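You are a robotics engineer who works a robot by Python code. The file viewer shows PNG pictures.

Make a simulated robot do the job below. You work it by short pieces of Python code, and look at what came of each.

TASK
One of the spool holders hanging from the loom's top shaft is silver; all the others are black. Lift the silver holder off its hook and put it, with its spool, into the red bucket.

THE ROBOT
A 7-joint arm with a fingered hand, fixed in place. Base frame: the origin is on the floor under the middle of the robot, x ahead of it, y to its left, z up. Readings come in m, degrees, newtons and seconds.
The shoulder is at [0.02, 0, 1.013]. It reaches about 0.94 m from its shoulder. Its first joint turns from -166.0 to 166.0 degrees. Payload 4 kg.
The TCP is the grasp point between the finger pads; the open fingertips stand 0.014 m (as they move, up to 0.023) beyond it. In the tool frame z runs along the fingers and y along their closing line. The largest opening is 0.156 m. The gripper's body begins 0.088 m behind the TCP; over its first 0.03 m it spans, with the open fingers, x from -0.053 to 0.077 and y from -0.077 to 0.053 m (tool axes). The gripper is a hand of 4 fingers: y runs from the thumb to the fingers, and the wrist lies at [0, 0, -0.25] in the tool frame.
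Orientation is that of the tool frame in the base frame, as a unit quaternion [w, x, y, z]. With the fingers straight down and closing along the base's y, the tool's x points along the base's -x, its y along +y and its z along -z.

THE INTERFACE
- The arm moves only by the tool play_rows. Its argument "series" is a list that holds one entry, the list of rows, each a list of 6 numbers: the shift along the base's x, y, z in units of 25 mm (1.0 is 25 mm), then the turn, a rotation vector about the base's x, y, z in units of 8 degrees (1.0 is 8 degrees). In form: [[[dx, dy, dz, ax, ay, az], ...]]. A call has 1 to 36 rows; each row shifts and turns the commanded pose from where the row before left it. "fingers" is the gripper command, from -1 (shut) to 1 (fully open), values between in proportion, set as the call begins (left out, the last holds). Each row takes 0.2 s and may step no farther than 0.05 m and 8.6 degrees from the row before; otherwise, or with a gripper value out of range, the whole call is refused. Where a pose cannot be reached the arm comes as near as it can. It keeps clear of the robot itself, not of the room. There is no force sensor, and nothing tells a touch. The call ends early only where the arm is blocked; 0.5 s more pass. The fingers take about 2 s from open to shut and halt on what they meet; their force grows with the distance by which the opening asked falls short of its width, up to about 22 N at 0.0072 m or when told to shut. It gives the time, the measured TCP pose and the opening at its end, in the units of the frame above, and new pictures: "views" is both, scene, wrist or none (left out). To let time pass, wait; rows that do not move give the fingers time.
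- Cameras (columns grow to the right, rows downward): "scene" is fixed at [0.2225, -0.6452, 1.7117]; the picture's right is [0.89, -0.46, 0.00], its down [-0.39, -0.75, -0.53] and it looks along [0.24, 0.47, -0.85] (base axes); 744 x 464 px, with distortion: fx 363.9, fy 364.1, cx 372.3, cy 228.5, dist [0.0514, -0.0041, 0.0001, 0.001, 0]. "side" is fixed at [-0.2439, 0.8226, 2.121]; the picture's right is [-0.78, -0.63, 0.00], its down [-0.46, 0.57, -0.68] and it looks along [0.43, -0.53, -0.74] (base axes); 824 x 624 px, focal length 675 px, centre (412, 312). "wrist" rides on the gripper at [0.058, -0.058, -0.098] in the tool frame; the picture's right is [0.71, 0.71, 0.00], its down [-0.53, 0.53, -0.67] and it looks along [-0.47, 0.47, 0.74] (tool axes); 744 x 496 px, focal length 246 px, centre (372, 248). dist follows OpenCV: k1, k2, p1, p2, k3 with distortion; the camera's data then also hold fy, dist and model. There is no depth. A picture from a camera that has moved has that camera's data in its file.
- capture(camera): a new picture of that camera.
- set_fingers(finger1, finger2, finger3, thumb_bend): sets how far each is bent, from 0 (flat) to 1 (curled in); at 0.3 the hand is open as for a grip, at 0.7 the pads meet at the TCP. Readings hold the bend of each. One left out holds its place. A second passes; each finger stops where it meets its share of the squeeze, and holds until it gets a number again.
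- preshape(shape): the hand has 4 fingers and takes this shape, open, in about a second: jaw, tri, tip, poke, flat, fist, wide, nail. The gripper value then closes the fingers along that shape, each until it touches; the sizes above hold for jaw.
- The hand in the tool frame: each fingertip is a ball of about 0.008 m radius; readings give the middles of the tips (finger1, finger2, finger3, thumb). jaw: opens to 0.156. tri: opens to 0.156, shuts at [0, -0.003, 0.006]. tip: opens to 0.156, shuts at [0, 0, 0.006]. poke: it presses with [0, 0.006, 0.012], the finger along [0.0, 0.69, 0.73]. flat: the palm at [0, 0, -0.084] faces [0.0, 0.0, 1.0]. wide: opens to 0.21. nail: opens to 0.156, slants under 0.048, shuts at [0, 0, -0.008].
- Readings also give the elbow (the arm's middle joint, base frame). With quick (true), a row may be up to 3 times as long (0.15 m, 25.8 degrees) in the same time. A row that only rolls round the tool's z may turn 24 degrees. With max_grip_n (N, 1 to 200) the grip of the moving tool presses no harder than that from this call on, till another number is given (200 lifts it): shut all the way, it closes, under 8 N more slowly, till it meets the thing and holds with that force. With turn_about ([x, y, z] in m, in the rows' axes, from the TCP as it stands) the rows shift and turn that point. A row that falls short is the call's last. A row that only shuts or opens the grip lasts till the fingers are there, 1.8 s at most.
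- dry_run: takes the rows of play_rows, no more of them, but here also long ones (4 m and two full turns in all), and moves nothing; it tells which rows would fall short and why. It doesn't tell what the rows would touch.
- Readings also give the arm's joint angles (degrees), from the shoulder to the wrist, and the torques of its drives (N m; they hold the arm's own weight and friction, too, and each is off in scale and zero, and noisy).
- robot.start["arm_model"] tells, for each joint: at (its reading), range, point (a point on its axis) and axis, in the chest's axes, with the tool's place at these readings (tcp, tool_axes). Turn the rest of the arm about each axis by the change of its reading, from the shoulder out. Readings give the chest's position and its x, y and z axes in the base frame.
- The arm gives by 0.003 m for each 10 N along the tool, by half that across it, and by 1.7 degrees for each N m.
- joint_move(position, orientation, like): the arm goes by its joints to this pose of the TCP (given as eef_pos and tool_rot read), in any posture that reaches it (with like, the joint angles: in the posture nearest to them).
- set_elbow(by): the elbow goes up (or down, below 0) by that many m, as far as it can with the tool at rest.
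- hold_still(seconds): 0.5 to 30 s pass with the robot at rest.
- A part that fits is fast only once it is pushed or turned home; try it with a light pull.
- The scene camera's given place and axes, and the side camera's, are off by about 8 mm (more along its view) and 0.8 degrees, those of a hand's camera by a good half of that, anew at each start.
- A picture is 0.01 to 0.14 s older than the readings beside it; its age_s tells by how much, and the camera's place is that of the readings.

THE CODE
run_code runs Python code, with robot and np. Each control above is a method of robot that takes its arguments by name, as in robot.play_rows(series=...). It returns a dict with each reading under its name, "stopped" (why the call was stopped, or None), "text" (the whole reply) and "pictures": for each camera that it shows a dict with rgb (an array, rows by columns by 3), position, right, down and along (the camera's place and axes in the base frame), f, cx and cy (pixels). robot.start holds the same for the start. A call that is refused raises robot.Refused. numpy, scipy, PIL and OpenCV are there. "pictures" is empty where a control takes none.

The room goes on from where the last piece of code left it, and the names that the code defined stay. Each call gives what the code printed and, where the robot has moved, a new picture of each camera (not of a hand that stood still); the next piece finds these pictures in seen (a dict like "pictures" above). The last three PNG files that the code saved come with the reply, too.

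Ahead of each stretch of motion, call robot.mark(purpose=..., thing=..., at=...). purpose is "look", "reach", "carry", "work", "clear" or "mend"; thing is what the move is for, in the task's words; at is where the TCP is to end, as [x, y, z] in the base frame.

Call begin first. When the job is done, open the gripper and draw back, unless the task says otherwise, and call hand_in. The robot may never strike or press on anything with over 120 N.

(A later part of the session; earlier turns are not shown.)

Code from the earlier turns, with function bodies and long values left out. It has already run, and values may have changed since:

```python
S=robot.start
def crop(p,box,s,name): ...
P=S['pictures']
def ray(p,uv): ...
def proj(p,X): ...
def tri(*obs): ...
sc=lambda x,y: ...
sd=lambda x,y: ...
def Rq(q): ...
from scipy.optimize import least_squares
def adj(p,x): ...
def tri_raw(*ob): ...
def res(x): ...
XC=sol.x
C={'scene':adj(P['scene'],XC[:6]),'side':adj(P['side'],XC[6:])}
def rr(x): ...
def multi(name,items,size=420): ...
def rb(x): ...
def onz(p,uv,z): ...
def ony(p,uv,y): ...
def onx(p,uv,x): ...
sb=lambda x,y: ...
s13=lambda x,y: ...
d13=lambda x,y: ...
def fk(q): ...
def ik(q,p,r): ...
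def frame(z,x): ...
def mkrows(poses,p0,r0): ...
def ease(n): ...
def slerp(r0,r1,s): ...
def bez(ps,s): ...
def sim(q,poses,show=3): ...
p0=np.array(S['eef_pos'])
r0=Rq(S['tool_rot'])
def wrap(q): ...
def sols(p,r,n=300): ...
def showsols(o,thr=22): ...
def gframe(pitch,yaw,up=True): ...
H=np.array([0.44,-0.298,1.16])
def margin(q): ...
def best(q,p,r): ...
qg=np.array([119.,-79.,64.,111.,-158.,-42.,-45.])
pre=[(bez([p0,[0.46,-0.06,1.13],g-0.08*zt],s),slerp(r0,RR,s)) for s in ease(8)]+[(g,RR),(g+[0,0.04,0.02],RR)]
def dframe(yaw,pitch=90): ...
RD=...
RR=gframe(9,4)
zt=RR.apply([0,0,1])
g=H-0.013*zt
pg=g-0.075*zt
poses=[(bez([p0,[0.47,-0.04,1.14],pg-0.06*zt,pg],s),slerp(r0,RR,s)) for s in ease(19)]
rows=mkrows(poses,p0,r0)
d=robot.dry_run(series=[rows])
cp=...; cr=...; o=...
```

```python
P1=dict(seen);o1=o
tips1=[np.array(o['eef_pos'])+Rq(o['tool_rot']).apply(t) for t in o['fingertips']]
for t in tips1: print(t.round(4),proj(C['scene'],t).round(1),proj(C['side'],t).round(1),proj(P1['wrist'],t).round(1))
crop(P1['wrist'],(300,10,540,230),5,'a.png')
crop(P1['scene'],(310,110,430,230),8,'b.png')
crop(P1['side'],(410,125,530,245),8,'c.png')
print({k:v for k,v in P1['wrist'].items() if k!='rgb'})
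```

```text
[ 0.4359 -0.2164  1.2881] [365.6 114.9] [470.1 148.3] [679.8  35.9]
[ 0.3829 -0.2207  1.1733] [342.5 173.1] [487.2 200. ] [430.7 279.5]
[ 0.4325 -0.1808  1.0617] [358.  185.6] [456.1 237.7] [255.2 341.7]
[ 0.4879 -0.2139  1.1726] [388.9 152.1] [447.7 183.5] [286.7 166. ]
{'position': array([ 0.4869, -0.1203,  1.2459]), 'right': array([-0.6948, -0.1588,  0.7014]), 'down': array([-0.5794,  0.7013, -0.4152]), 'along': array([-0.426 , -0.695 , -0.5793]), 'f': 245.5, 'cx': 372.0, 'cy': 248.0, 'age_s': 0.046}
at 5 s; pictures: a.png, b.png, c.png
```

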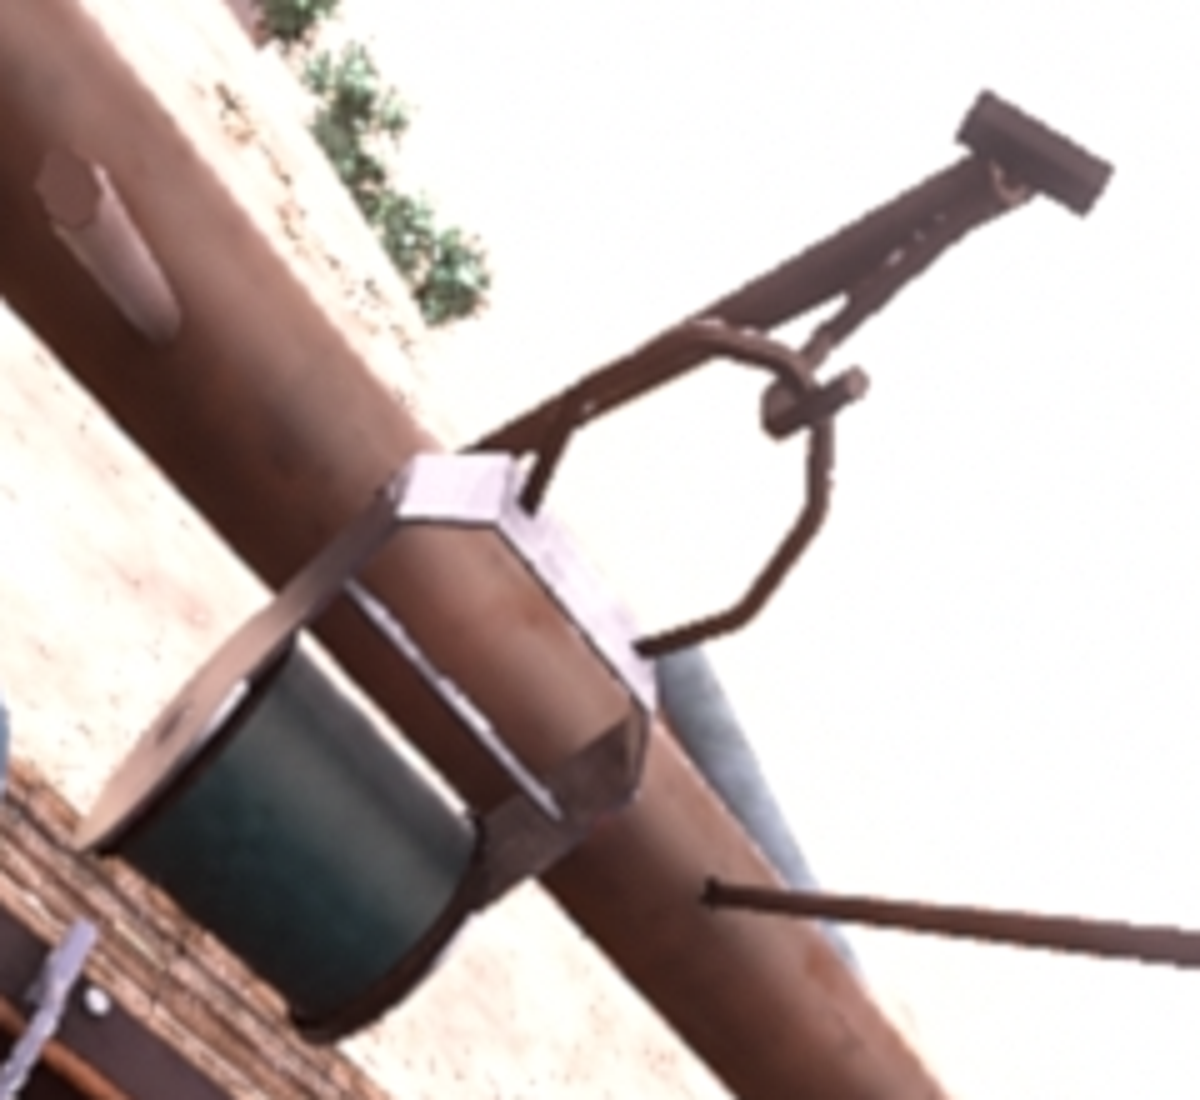

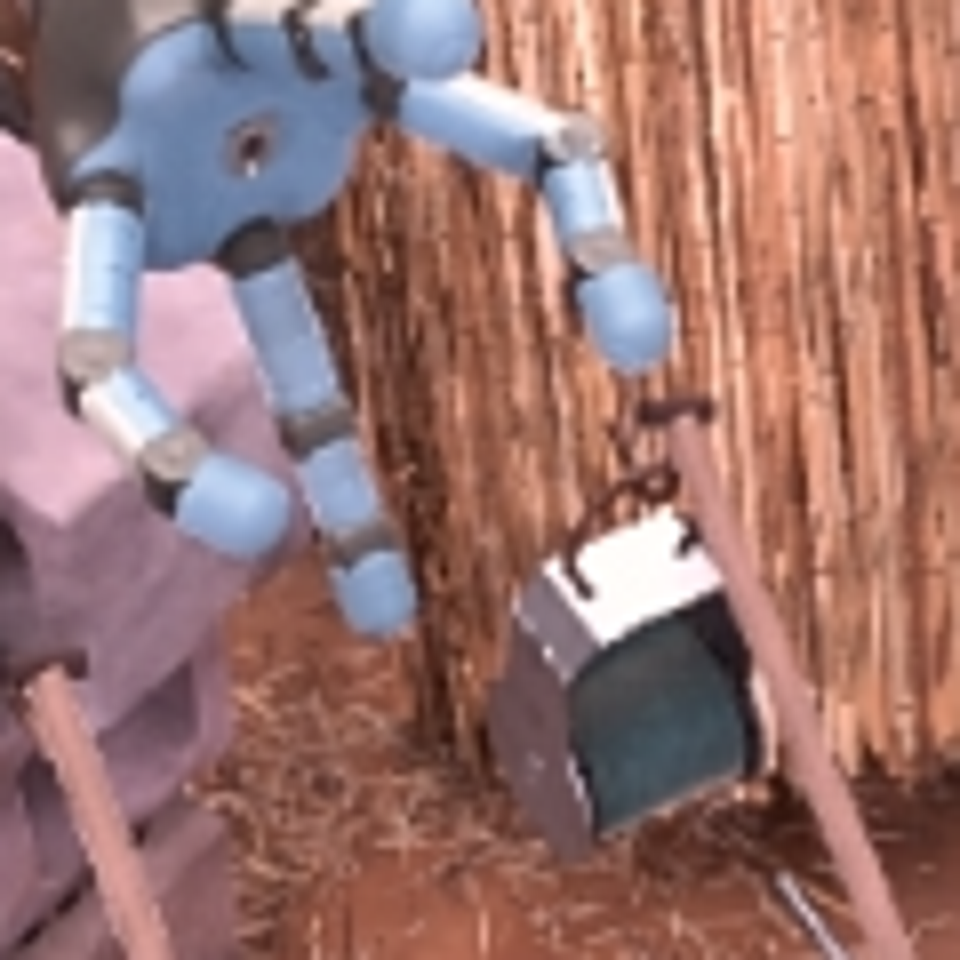

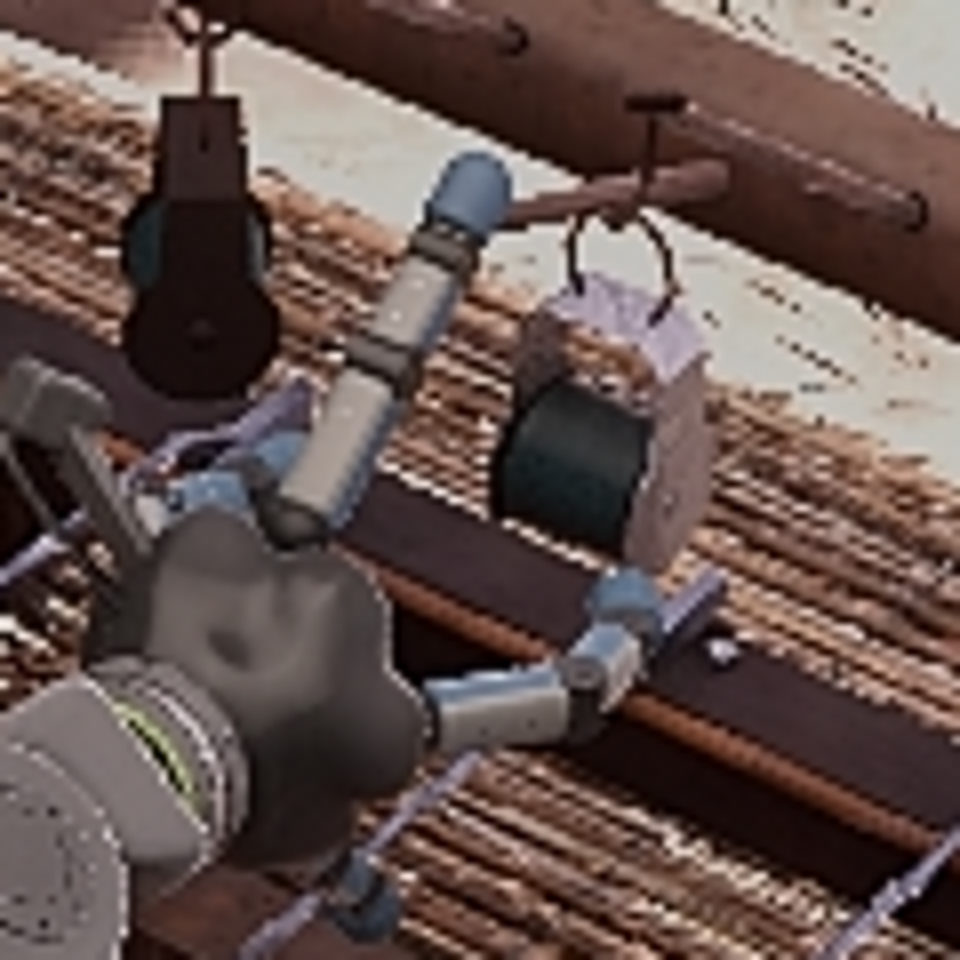

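```python
w5=lambda x,y:(300+x/5-.5,10+y/5-.5)
s8=lambda x,y:(310+x/8-.5,110+y/8-.5)
d8=lambda x,y:(410+x/8-.5,125+y/8-.5)
F={'T':dict(w=w5(1035,152),s=s8(676,410),d=d8(657,102)),
 'foot-':dict(w=w5(640,650),s=s8(587,593),d=d8(655,321)),
 'foot+':dict(w=w5(528,507),s=s8(683,550),d=d8(578,291)),
 'topF-':dict(w=w5(648,712),s=s8(543,570)),
 'topF+':dict(w=w5(500,522),s=s8(668,510)),
 'shF-':dict(w=w5(636,795),s=s8(514,607),d=d8(666,386)),
 'shB-':dict(s=s8(565,690),d=d8(708,353)),
 'topB+':dict(w=w5(512,456),d=d8(592,270)),
 'axle-':dict(s=s8(537,764),d=d8(668,505)),
 'hooktip':dict(w=w5(853,382),s=s8(618,435)),
 'shortrod':dict(w=w5(68,188),s=sc(625,412),d=sd(240,340)),
 'rodroot':dict(s=sc(612,893),d=sd(675,330)),
 'Lroot':dict(w=(441.5,187.5),s=(361.5,319),d=(577.5,174.5))}
def back(o,i,k=0.003):
    t=np.array(o['fingertips'][i]);return np.array(o['eef_pos'])+Rq(o['tool_rot']).apply(t-[0,0,k])
K=[('s',back(S,0),(311.75,104.25)),('s',back(S,3),(358.25,114.5)),('s',back(S,2),(373.0,83.5)),
   ('d',back(S,1),(322.75,295.5)),('d',back(S,0),(380.75,290.75)),('d',back(S,2),(321,256)),
   ('s',back(o1,0),(362.6,113)),('s',back(o1,1),(340.1,173.9)),('s',back(o1,2),(356.4,184.3)),('s',back(o1,3),(388,150.1)),
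   ('d',back(o1,0),(468.6,148)),('d',back(o1,1),(487.5,199.3))]
KW=[(back(o1,1),(434,281)),(back(o1,2),(251,343))]
def cams(x): return {'s':adj(P['scene'],x[:6]),'d':adj(P['side'],x[6:12]),'w':adj(P1['wrist'],x[12:])}
def res(x):
    c=cams(x);r=[]
    for k,X,uv in K:r+=list((proj(c[k],X)-uv)/1.0)
    for X,uv in KW:r+=list((proj(c['w'],X)-uv)/3.0)
    for n,f in F.items():
        X=tri_raw(*[(c[k],uv) for k,uv in f.items()])
        for k,uv in f.items(): r+=list((proj(c[k],X)-uv)/(1.0 if k=='w' else 0.6))
    r+=list(x[:3]/0.006)+list(x[3:6]/0.009)+list(x[6:9]/0.006)+list(x[9:12]/0.009)+list(x[12:15]/0.003)+list(x[15:]/0.005)
    return np.array(r)
sol=least_squares(res,np.r_[XC,np.zeros(6)],x_scale=0.01,loss='soft_l1');XA=sol.x;print(XA.round(4),sol.cost)
c=cams(XA)
for n,f in F.items(): print(n,tri(*[(c[k],uv) for k,uv in f.items()]))
print('tips',np.round(sol.fun[:28],1))
for n,q in [('ringtop',(812,405)),('ring+',(712,332)),('ring-',(820,510)),('ring--',(742,618)),('hookbot',(778,420)),('axle+',(175,722))]: print(n,ony(c['w'],w5(*q),-0.297))
print('tip',onx(c['w'],w5(853,382),0.44))
```

```text
[ 0.0007 -0.0083 -0.0032  0.0023 -0.0006  0.0005  0.0018 -0.0038 -0.0043
  0.005  -0.0003 -0.004  -0.0013  0.0003 -0.0023  0.0001  0.0005 -0.0015] 9.234563964190839
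T (array([ 0.4415, -0.3109,  1.2653]), [0.0002, 0.0003, 0.0005])
foot- (array([ 0.4287, -0.3005,  1.2028]), [0.0003, 0.0002, 0.0002])
foot+ (array([ 0.4539, -0.2992,  1.2027]), [0.0003, 0.0002, 0.0004])
topF- (array([ 0.4244, -0.2888,  1.201 ]), [0.0004, 0.0004])
topF+ (array([ 0.4568, -0.2872,  1.2019]), [0.0, 0.0])
shF- (array([ 0.4161, -0.2891,  1.1927]), [0.0002, 0.0004, 0.0002])
shB- (array([ 0.417 , -0.313 ,  1.1899]), [0.0003, 0.0003])
topB+ (array([ 0.4577, -0.3111,  1.2022]), [0.0002, 0.0002])
axle- (array([ 0.4173, -0.2994,  1.1441]), [0.0002, 0.0002])
hooktip (array([ 0.44  , -0.2918,  1.2401]), [0.0001, 0.0001])
shortrod (array([ 0.5269, -0.3566,  1.1654]), [0.0004, 0.0002, 0.0002])
rodroot (array([ 0.4461, -0.481 ,  1.137 ]), [0.0003, 0.0003])
Lroot (array([ 0.2941, -0.4809,  1.1338]), [0.001, 0.0008, 0.0009])
tips [ 0.3 -0.5 -0.2 -0.6 -0.1 -0.3  0.  -0.5 -0.   0.1  1.  -0.1  0.5  0.8
  0.6 -1.9  0.4  0.6 -0.9  1.   0.3  0.7 -1.1  1.  -0.3 -0.3  0.8  0.3]
ringtop [ 0.4399 -0.297   1.2354]
ring+ [ 0.454  -0.297   1.2309]
ring- [ 0.4292 -0.297   1.2302]
ring-- [ 0.4243 -0.297   1.2159]
hookbot [ 0.4412 -0.297   1.2317]
axle+ [ 0.4669 -0.297   1.1443]
tip [ 0.44   -0.2924  1.2401]
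at 5 s; pictures: none, as the robot has not moved
```

```python
RG_=gframe(6,3);zt=RG_.apply([0,0,1]);PIN=np.array([0.4415,-0.2965,1.162]);g=PIN-0.005*zt
e=ease(8)
poses=[(cp+(g-cp)*s,slerp(cr,RG_,s**2)) for s in e]
test=poses+[(g+[0,0.002,0.009],RG_),(g+[0,0.006,0.017],RG_),(g+[0,0.02,0.018],RG_),(g+[0,0.04,0.018],gframe(9,3))]
d=robot.dry_run(series=[mkrows(test,cp,cr)]);print(d['text'])
if 'every row' in d['text']:
    robot.mark(purpose='reach',thing='silver spool holder',at=[float(v) for v in g])
    o=robot.play_rows(series=[mkrows(poses,cp,cr)],views='both');print(o['text']);cp,cr=poses[-1];print(cp)
    crop(o['pictures']['scene'],(345,130,445,230),9,'a.png')
    crop(robot.capture(camera='side')['pictures']['side'],(440,120,540,220),9,'b.png')
```

```text
every row is in reach
fingertips at the last pose, as now bent (base frame): [[0.442, -0.258, 1.296], [0.389, -0.261, 1.179], [0.439, -0.222, 1.069], [0.494, -0.256, 1.179]]
time: 7.1
eef_pos: [0.4409, -0.2917, 1.1621]
tool_rot: [0.461, 0.539, -0.513, 0.484]
grip_width: 0.0896
shape: tip
bend: [0.0, 0.47, 0.0, 0.47]
fingertips: [[0.1142, -0.0002, -0.0121], [0.0007, 0.0526, 0.0062], [-0.115, -0.0001, -0.0124], [0.0005, -0.0526, 0.007]]
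joint angles: [123.8, -79.1, 69.4, 112.5, -162.5, -33.4, -38.0]
joint torques: [0.23, 12.65, -7.95, -2.77, -0.51, 0.93, 0.04]
elbow: [0.2246, 0.2427, 1.0884]
joints allow a turn about the tool's z of: [210.0, -130.0]
chest position: [-0.0003, 0.0005, 1.0137]
chest axes: [[1.0, 0.0, 0.0], [0.0, 1.0, 0.0], [0.0, 0.0, 1.0]]
[ 0.44123975 -0.29153421  1.16252264]
at 7 s; pictures: scene, wrist, side, a.png, b.png
```

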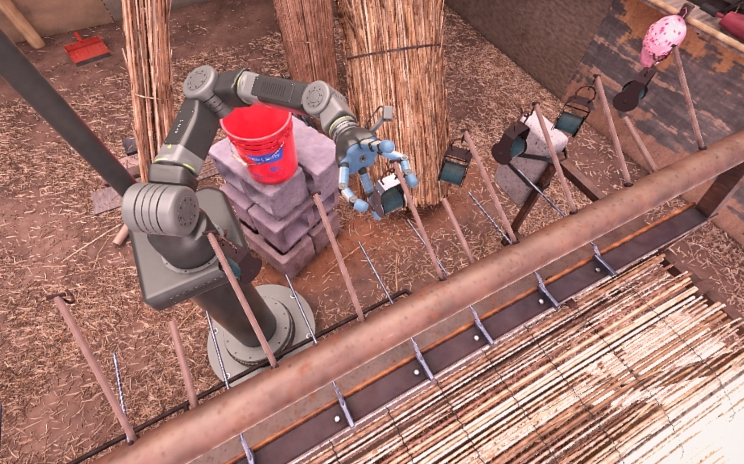

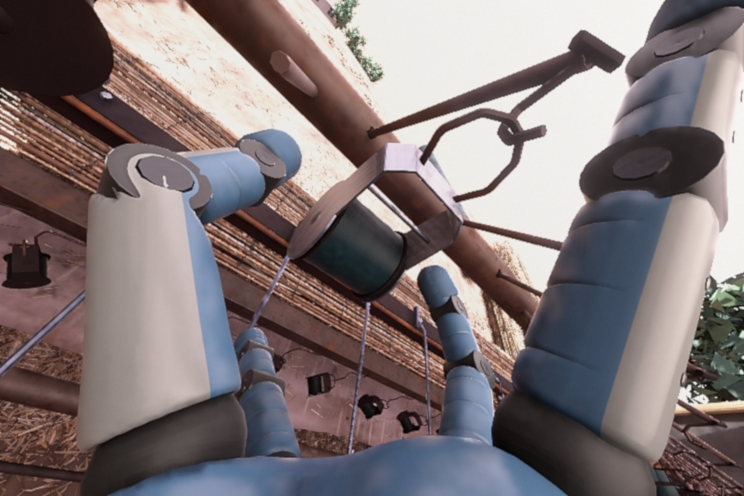

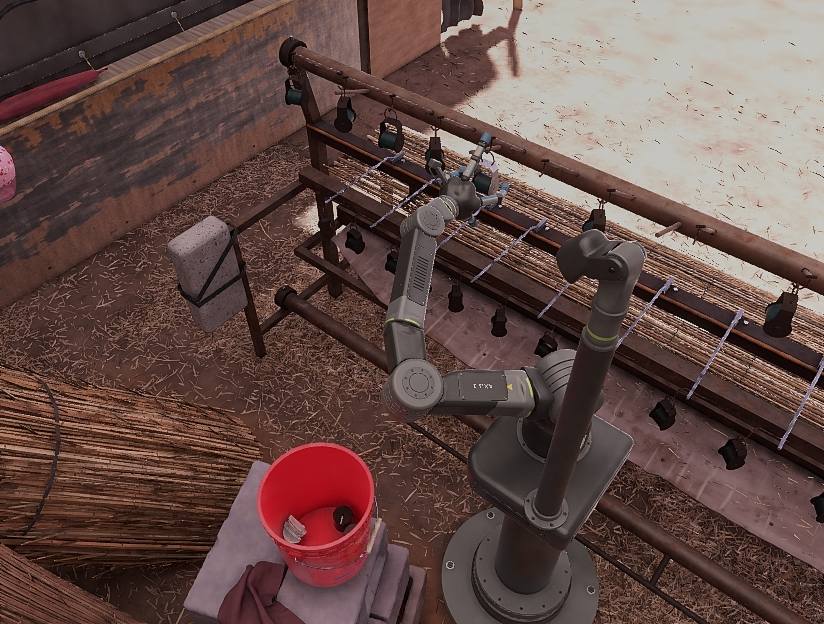

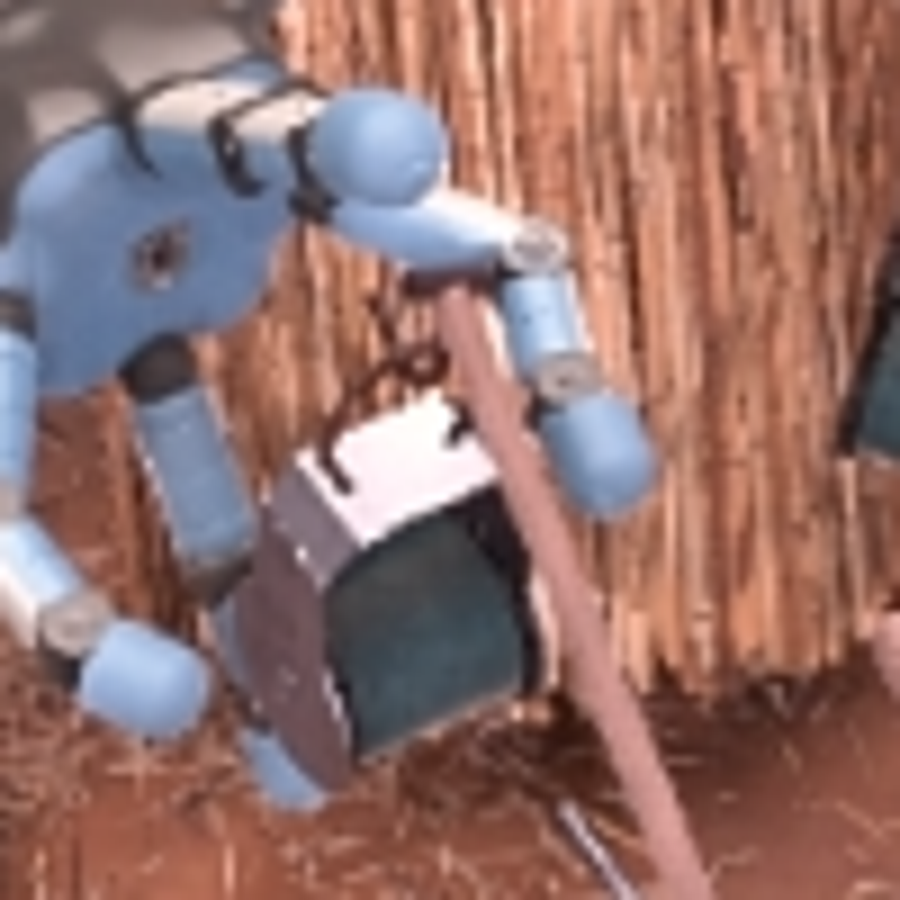

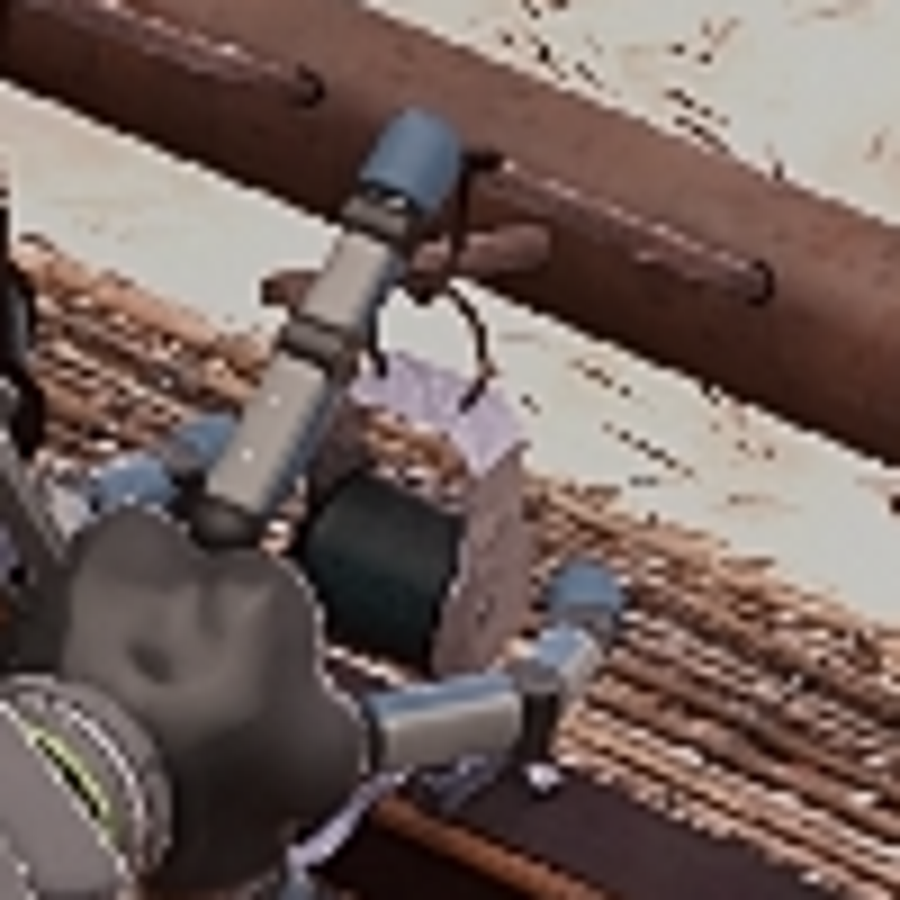

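```python
P2=dict(seen)
W1=c['w'];Rw=Rq(o['tool_rot'])*Rq(o1['tool_rot']).inv()
def wcam(p,oo):
    rw=Rq(oo['tool_rot'])*Rq(o1['tool_rot']).inv()
    return adj(p,np.r_[rw.apply(XA[12:15]),rw.apply(XA[15:])])
W2=wcam(P2['wrist'],o)
for n,a,b in [('tip',(853,382),(543,131)),('foot-',(640,650),(455,199)),('foot+',(528,507),(422,162)),('T',(1035,152),(597,51)),('axle+',(175,722),(313,218))]:
    print(n,tri((W1,w5(*a)),(W2,b)))
o=robot.play_rows(series=[[[0]*6]],fingers=-1,max_grip_n=18,views='both');print(o['text'])
crop(o['pictures']['wrist'],(240,10,640,330),3,'a.png')
crop(o['pictures']['scene'],(345,130,445,230),9,'b.png')
```

```text
tip (array([ 0.4427, -0.2812,  1.2398]), [0.0006, 0.0006])
foot- (array([ 0.431 , -0.2929,  1.2039]), [0.0004, 0.0004])
foot+ (array([ 0.4552, -0.2903,  1.2042]), [0.0005, 0.0005])
T (array([ 0.4423, -0.3059,  1.2644]), [0.0006, 0.0006])
axle+ (array([ 0.4682, -0.2871,  1.1497]), [0.0003, 0.0003])
time: 9.5
eef_pos: [0.4411, -0.2916, 1.1625]
tool_rot: [0.461, 0.539, -0.513, 0.484]
grip_width: 0.0458
shape: tip
bend: [0.14, 0.58, 0.14, 0.59]
fingertips: [[0.1038, 0.0003, -0.0023], [-0.0006, 0.0317, 0.007], [-0.1042, -0.0001, -0.0016], [0.0004, -0.0278, 0.0059]]
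joint angles: [123.8, -79.1, 69.4, 112.4, -162.5, -33.4, -38.0]
joint torques: [-0.64, 12.55, -7.7, -2.95, -0.61, 1.11, -0.01]
elbow: [0.2246, 0.2427, 1.0884]
joints allow a turn about the tool's z of: [210.0, -130.0]
chest position: [-0.0003, 0.0005, 1.0137]
chest axes: [[1.0, 0.0, 0.0], [0.0, 1.0, 0.0], [0.0, 0.0, 1.0]]
at 10 s; pictures: scene, wrist, side, a.png, b.png
```

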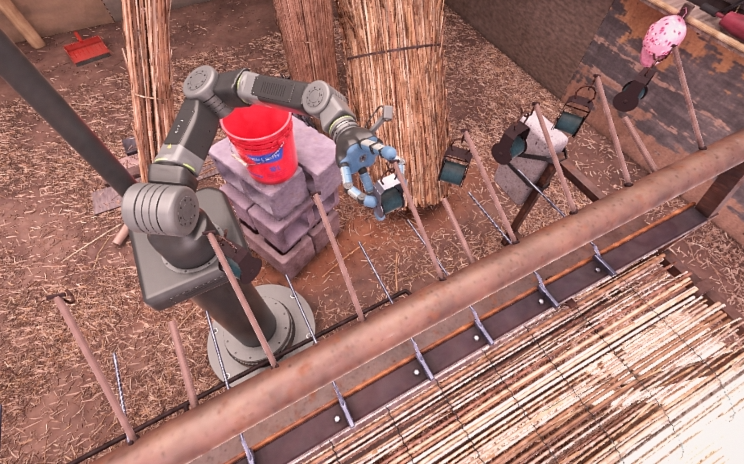

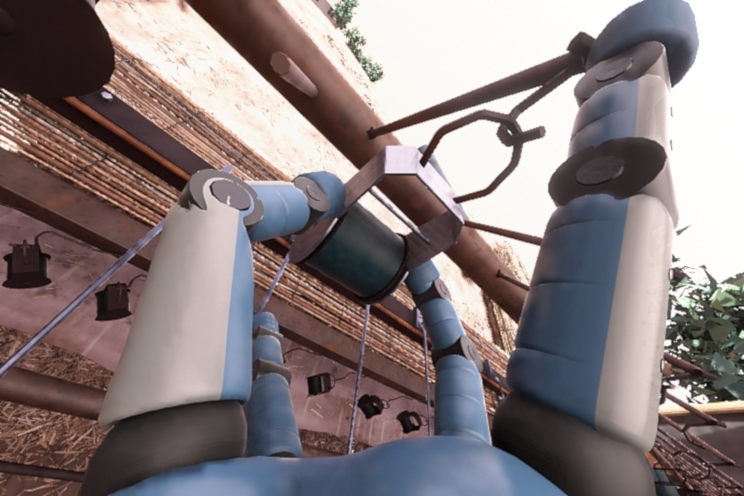

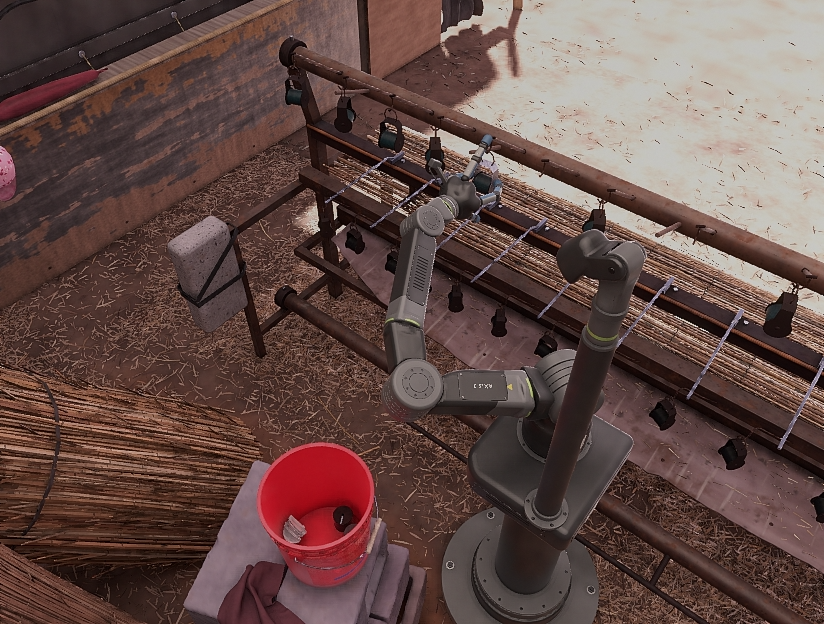

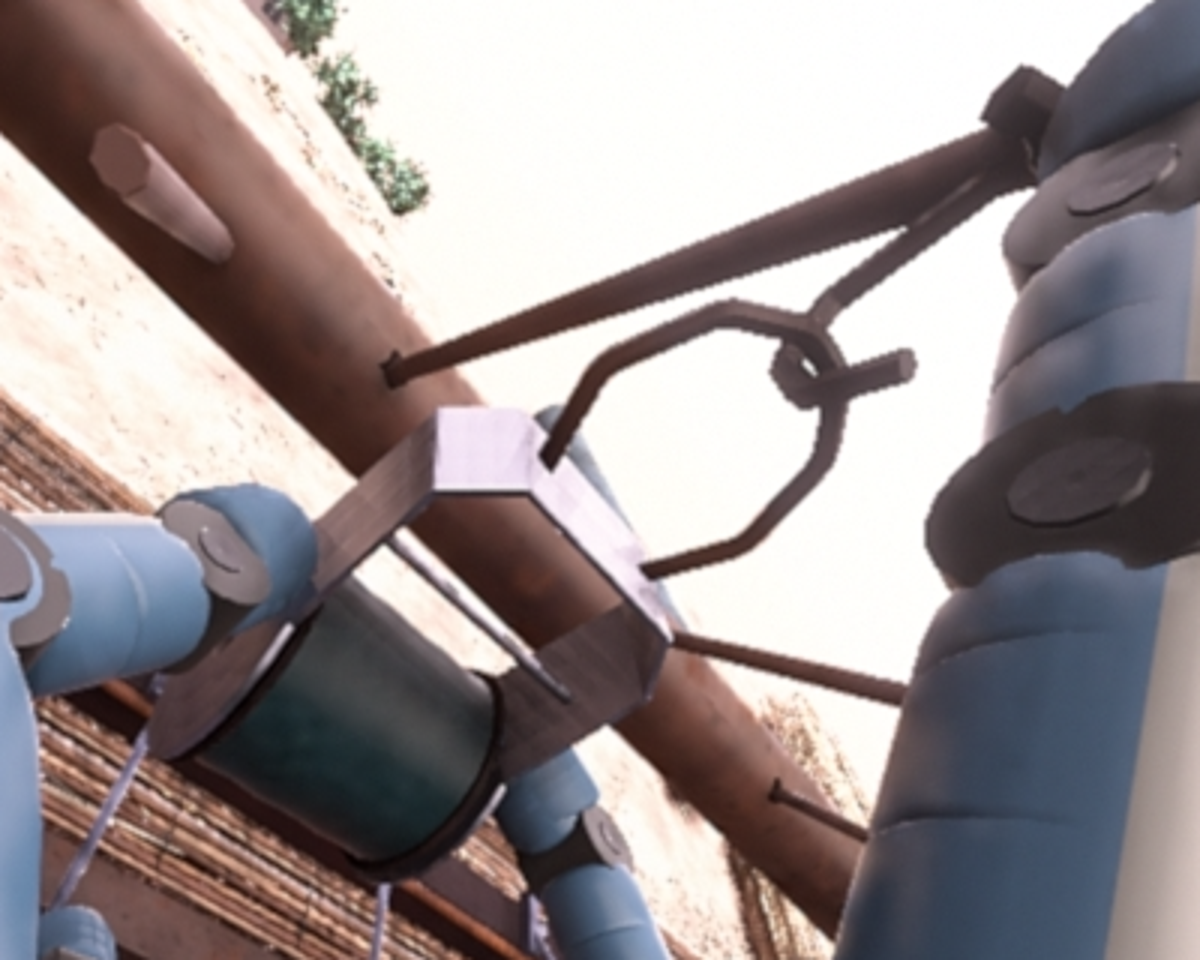

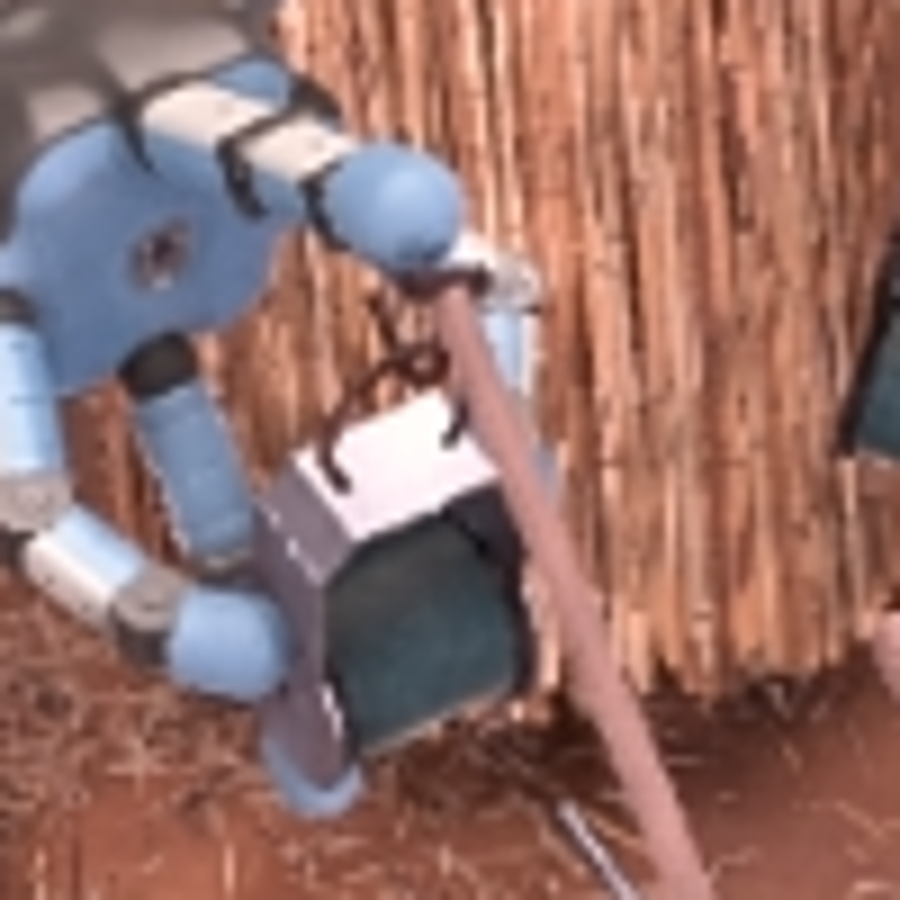

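```python
path=[(2,3,6),(4.5,10,6),(8,16,6),(16,18,6.3),(28,18,7),(42,18,8),(54,18,9.3),(60,18,10)]
poses=[(g+np.array([0,y,z])/1000,gframe(pt,3)) for y,z,pt in path]
rows=mkrows(poses,cp,cr)
d=robot.dry_run(series=[rows]);print(d['text'])
if 'every row' in d['text']:
    robot.mark(purpose='carry',thing='silver spool holder',at=[float(v) for v in poses[-1][0]])
    o=robot.play_rows(series=[rows],views='both');print(o['text']);cp,cr=poses[-1];print(cp)
    crop(o['pictures']['scene'],(330,100,450,220),8,'a.png')
```

```text
every row is in reach
fingertips at the last pose, as now bent (base frame): [[0.442, -0.248, 1.283], [0.409, -0.24, 1.179], [0.44, -0.212, 1.078], [0.469, -0.237, 1.179]]
time: 11.5
eef_pos: [0.4417, -0.2327, 1.18]
tool_rot: [0.445, 0.555, -0.526, 0.467]
grip_width: 0.0456
shape: tip
bend: [0.27, 0.58, 0.26, 0.59]
fingertips: [[0.0901, 0.0001, 0.005], [-0.0007, 0.0316, 0.0066], [-0.0916, 0.0004, 0.0038], [0.0004, -0.0278, 0.0059]]
joint angles: [118.2, -80.1, 64.2, 109.7, -159.9, -44.6, -42.6]
joint torques: [-0.19, 12.33, -7.67, -2.85, -0.9, 1.26, 0.05]
elbow: [0.2001, 0.2649, 1.0848]
joints allow a turn about the tool's z of: [220.0, -130.0]
chest position: [-0.0003, 0.0005, 1.0137]
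chest axes: [[1.0, 0.0, 0.0], [0.0, 1.0, 0.0], [0.0, 0.0, 1.0]]
[ 0.44123975 -0.23153421  1.18052264]
at 12 s; pictures: scene, wrist, side, a.png
```

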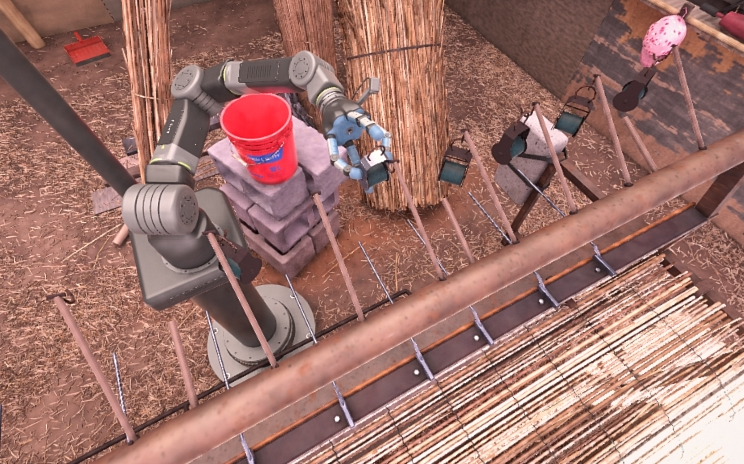

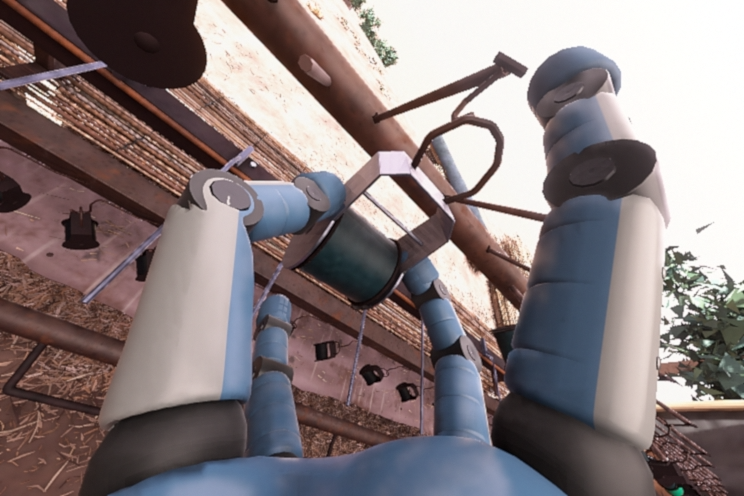

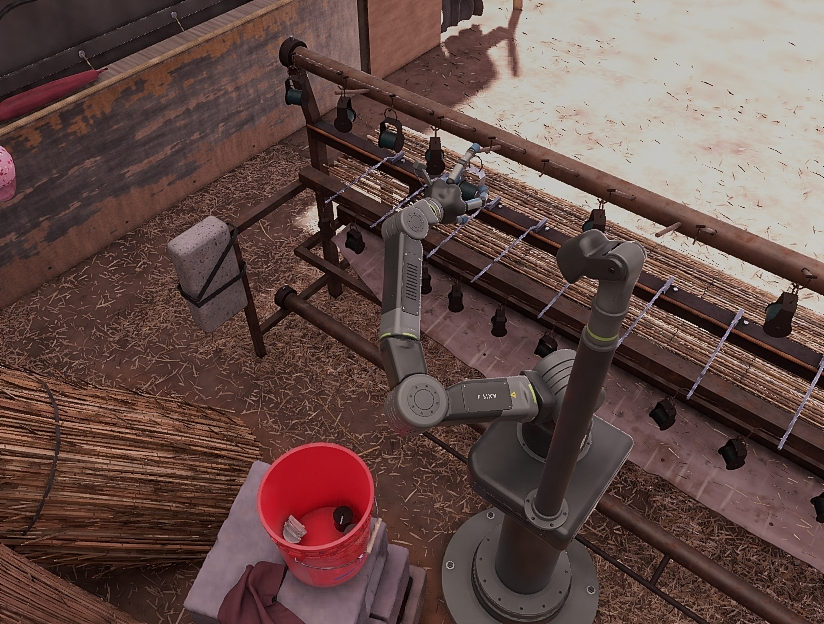

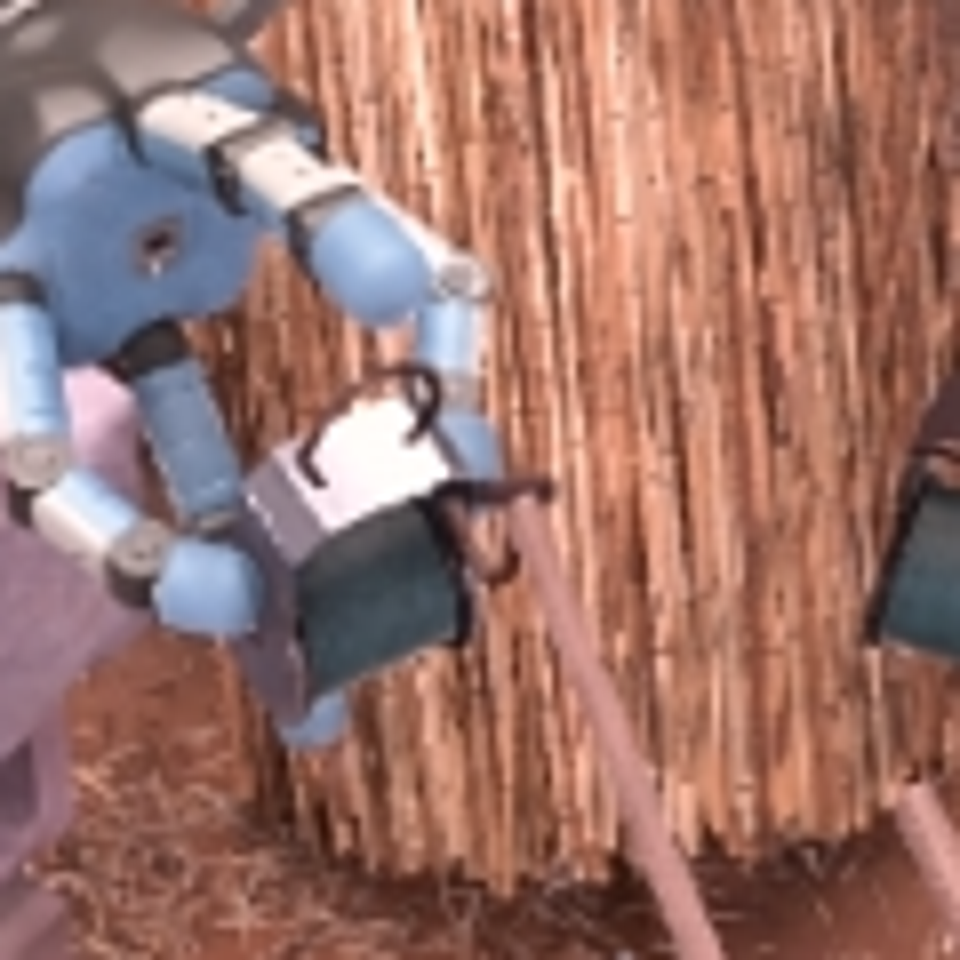

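```python
r_=robot.capture(camera='wrist');print(r_['text'])
o3=o;P3=dict(seen)
for name,ctrl in [('w1',[[0.45,-0.08,1.18],[0.6,0.35,0.97],[0.345,0.435,0.91]]),('w2',[[0.45,-0.03,1.18],[0.5,0.42,1.0],[0.345,0.435,0.91]])]:
  for yaw,pitch in [(-30,83),(-45,83),(-45,78),(-30,78),(-55,83)]:
    RD=dframe(yaw,pitch);RE=dframe(yaw)
    poses=[(bez([cp]+ctrl,s),slerp(cr,RD,s)) for s in ease(28)]
    poses+=[([0.34,0.43,z],slerp(RD,RE,k)) for z,k in ((0.87,.1),(0.83,.3),(0.79,.5),(0.74,.8),(0.68,1),(0.61,1))]
    print(name,yaw,pitch,robot.dry_run(series=[mkrows(poses,cp,cr)])['text'].split('\n')[0])
```

```text
taken
w1 -30 83 every row is in reach
w1 -45 83 every row is in reach
w1 -45 78 would fall short: row 18, 19, 20 (row 18: joint 5, 6 at its end (1 is at the shoulder); short by 0.033 m and 3.0 degrees; another posture of the arm reaches the last pose)
w1 -30 78 every row is in reach
w1 -55 83 every row is in reach
w2 -30 83 every row is in reach
w2 -45 83 every row is in reach
w2 -45 78 would fall short: row 15, 16, 17, 18, 19, 20, 21 (row 15: joint 5, 6 at its end (1 is at the shoulder); short by 0.012 m and 1.0 degrees; another posture of the arm reaches the last pose)
w2 -30 78 every row is in reach
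w2 -55 83 would fall short: row 15, 16, 17, 18, 19 (row 15: joint 5, 6 at its end (1 is at the shoulder); short by 0.021 m and 2.0 degrees; another posture of the arm reaches the last pose)
at 12 s; pictures: scene, wrist, side
```

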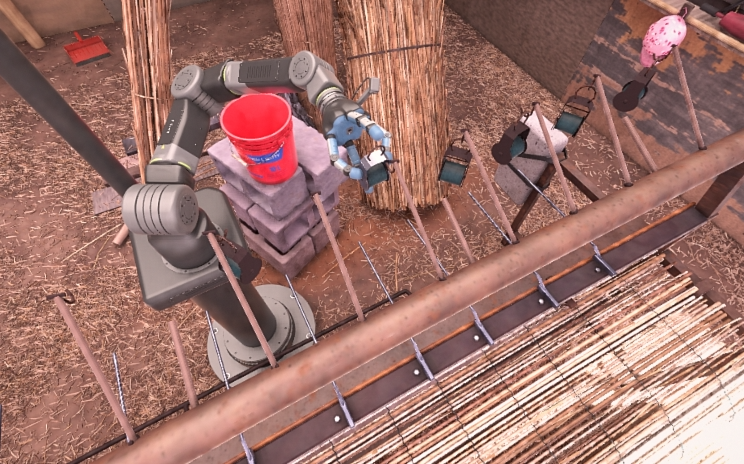

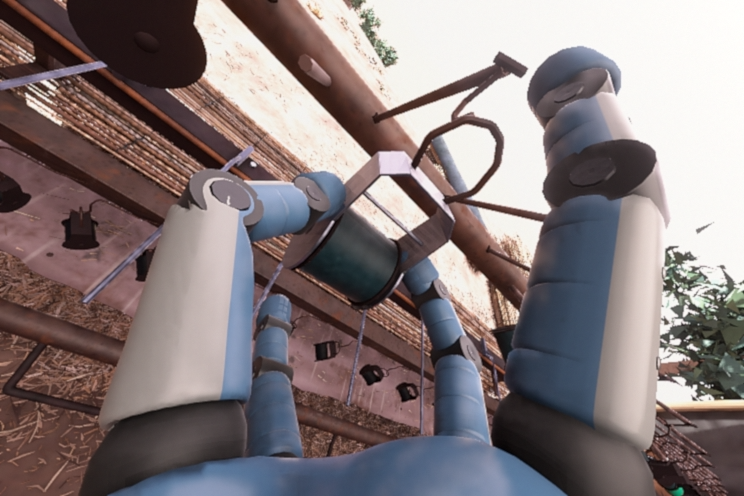

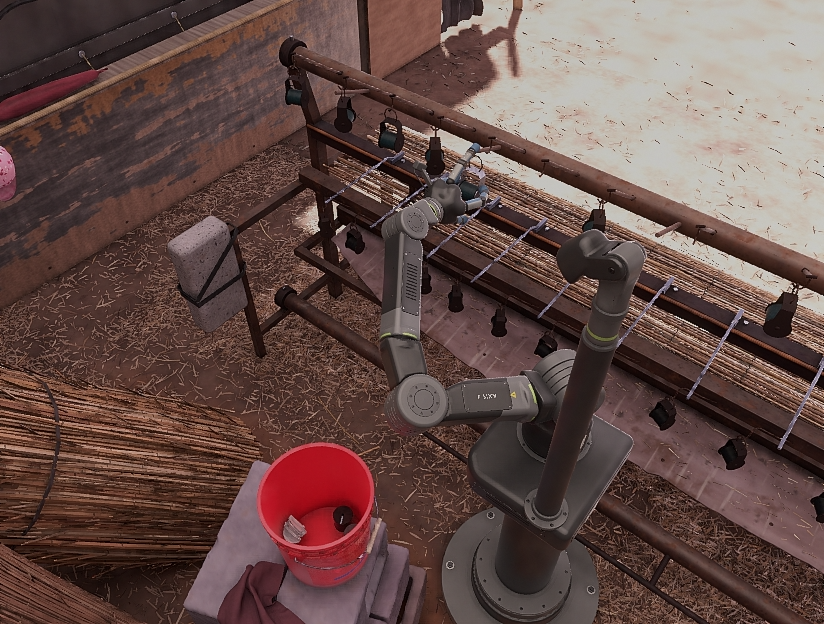

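```python
RD=dframe(-45,83)
poses=[(bez([cp,[0.45,-0.03,1.18],[0.5,0.42,1.02],[0.345,0.435,0.912]],s),slerp(cr,RD,s)) for s in ease(28)]
rows=mkrows(poses,cp,cr);print(np.linalg.norm(np.array(rows)[:,:3],axis=1).max(),np.linalg.norm(np.array(rows)[:,3:],axis=1).max())
d=robot.dry_run(series=[rows]);print(d['text'])
if 'every row' in d['text']:
    robot.mark(purpose='carry',thing='silver spool holder',at=[0.335,0.43,0.62])
    o=robot.play_rows(series=[rows],views='both');print(o['text']);cp,cr=poses[-1];print(cp)
    crop(o['pictures']['scene'],(190,20,350,200),5,'a.png')
    crop(robot.capture(camera='side')['pictures']['side'],(200,380,420,600),4.5,'b.png')
```

```text
1.4154952818778377 0.41229604255129193
would fall short: row 16 (row 16: joint 5, 6 at its end (1 is at the shoulder); short by 0.019 m and 2.0 degrees; another posture of the arm reaches the last pose)
fingertips at the last pose, as now bent (base frame): [[0.282, 0.371, 0.918], [0.323, 0.457, 0.906], [0.409, 0.498, 0.897], [0.364, 0.414, 0.906]]
at 12 s; pictures: scene, wrist, side
```

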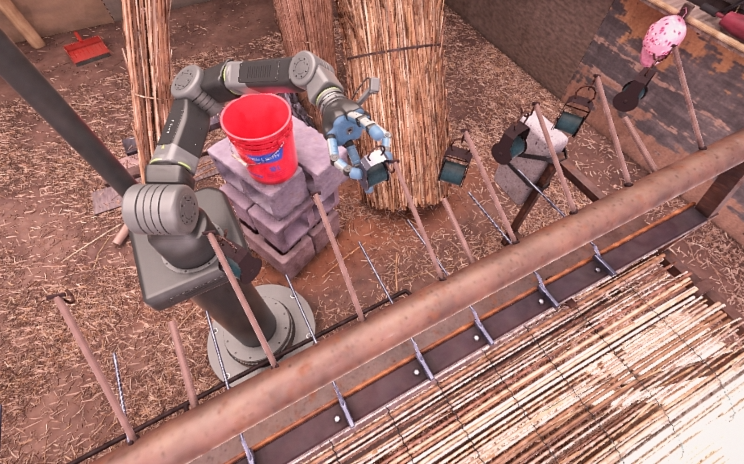

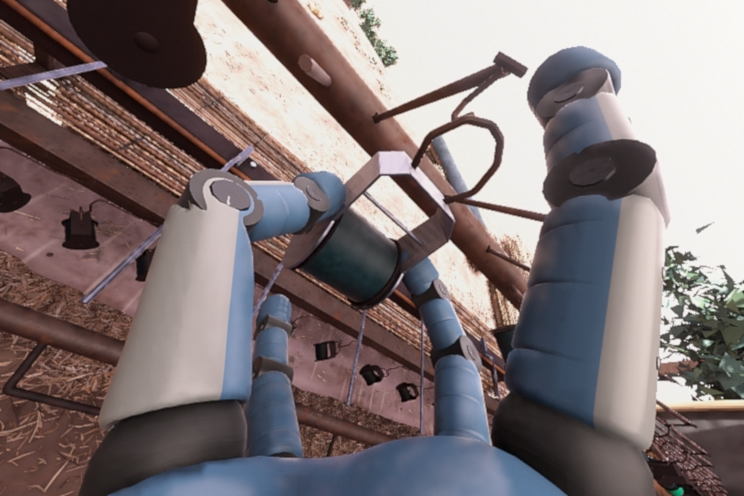

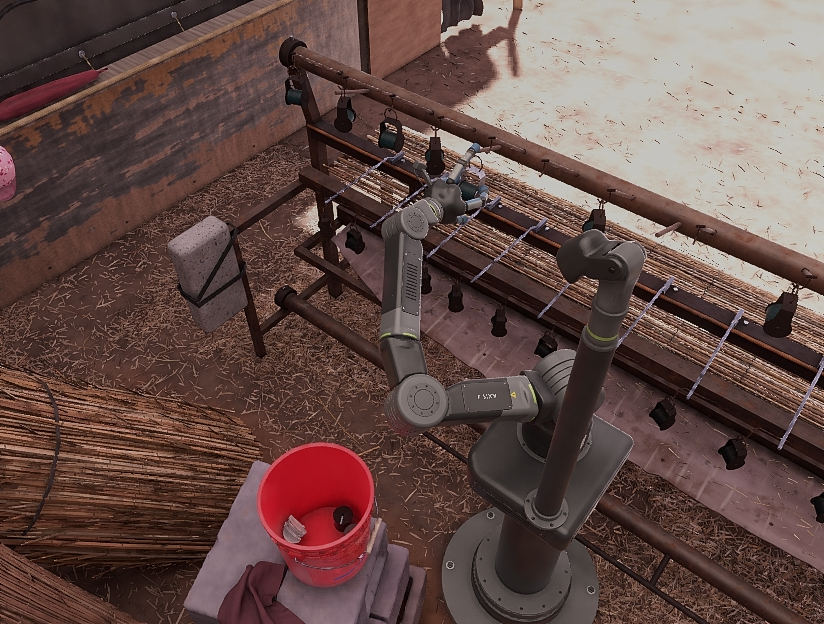

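```python
poses=[(bez([cp,[0.45,-0.03,1.18],[0.5,0.42,1.0],[0.345,0.435,0.912]],s),gframe(10+73*(1-(1-s)**1.25),3-48*s**1.3)) for s in ease(27)]
rows=mkrows(poses,cp,cr);print(np.linalg.norm(np.array(rows)[:,:3],axis=1).max(),np.linalg.norm(np.array(rows)[:,3:],axis=1).max())
RE=dframe(-45)
test=poses+[([0.34,0.43,z],slerp(RD,RE,k)) for z,k in ((0.87,.1),(0.83,.3),(0.79,.5),(0.74,.8),(0.68,1),(0.61,1))]
d=robot.dry_run(series=[mkrows(test,cp,cr)]);print(d['text'])
if 'every row' in d['text']:
    robot.mark(purpose='carry',thing='silver spool holder',at=[float(v) for v in poses[-1][0]])
    o=robot.play_rows(series=[rows],views='both');print(o['text']);cp,cr=poses[-1];print(cp)
    crop(o['pictures']['scene'],(190,20,350,200),5,'a.png')
    crop(robot.capture(camera='side')['pictures']['side'],(200,380,420,600),4.5,'b.png')
```

```text
1.4809114819080105 0.47400225100580506
every row is in reach
fingertips at the last pose, as now bent (base frame): [[0.276, 0.366, 0.605], [0.318, 0.453, 0.604], [0.404, 0.494, 0.606], [0.36, 0.41, 0.604]]
time: 17.4
eef_pos: [0.3453, 0.4356, 0.9115]
tool_rot: [-0.058, -0.383, 0.922, -0.025]
grip_width: 0.0461
shape: tip
bend: [0.27, 0.58, 0.27, 0.59]
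fingertips: [[0.0901, 0.0001, 0.005], [-0.0002, 0.0322, 0.0062], [-0.09, 0.0003, 0.004], [0.0004, -0.0278, 0.0059]]
joint angles: [87.7, -58.1, 106.8, 75.3, -128.0, -90.7, 68.8]
joint torques: [-0.18, 18.18, -6.52, -5.04, -0.16, -0.12, -0.1]
elbow: [0.0437, 0.2823, 1.1771]
joints allow a turn about the tool's z of: [110.0, -250.0]
chest position: [-0.0003, 0.0005, 1.0137]
chest axes: [[1.0, 0.0, 0.0], [0.0, 1.0, 0.0], [0.0, 0.0, 1.0]]
[0.345 0.435 0.912]
at 17 s; pictures: scene, wrist, side, a.png, b.png
```

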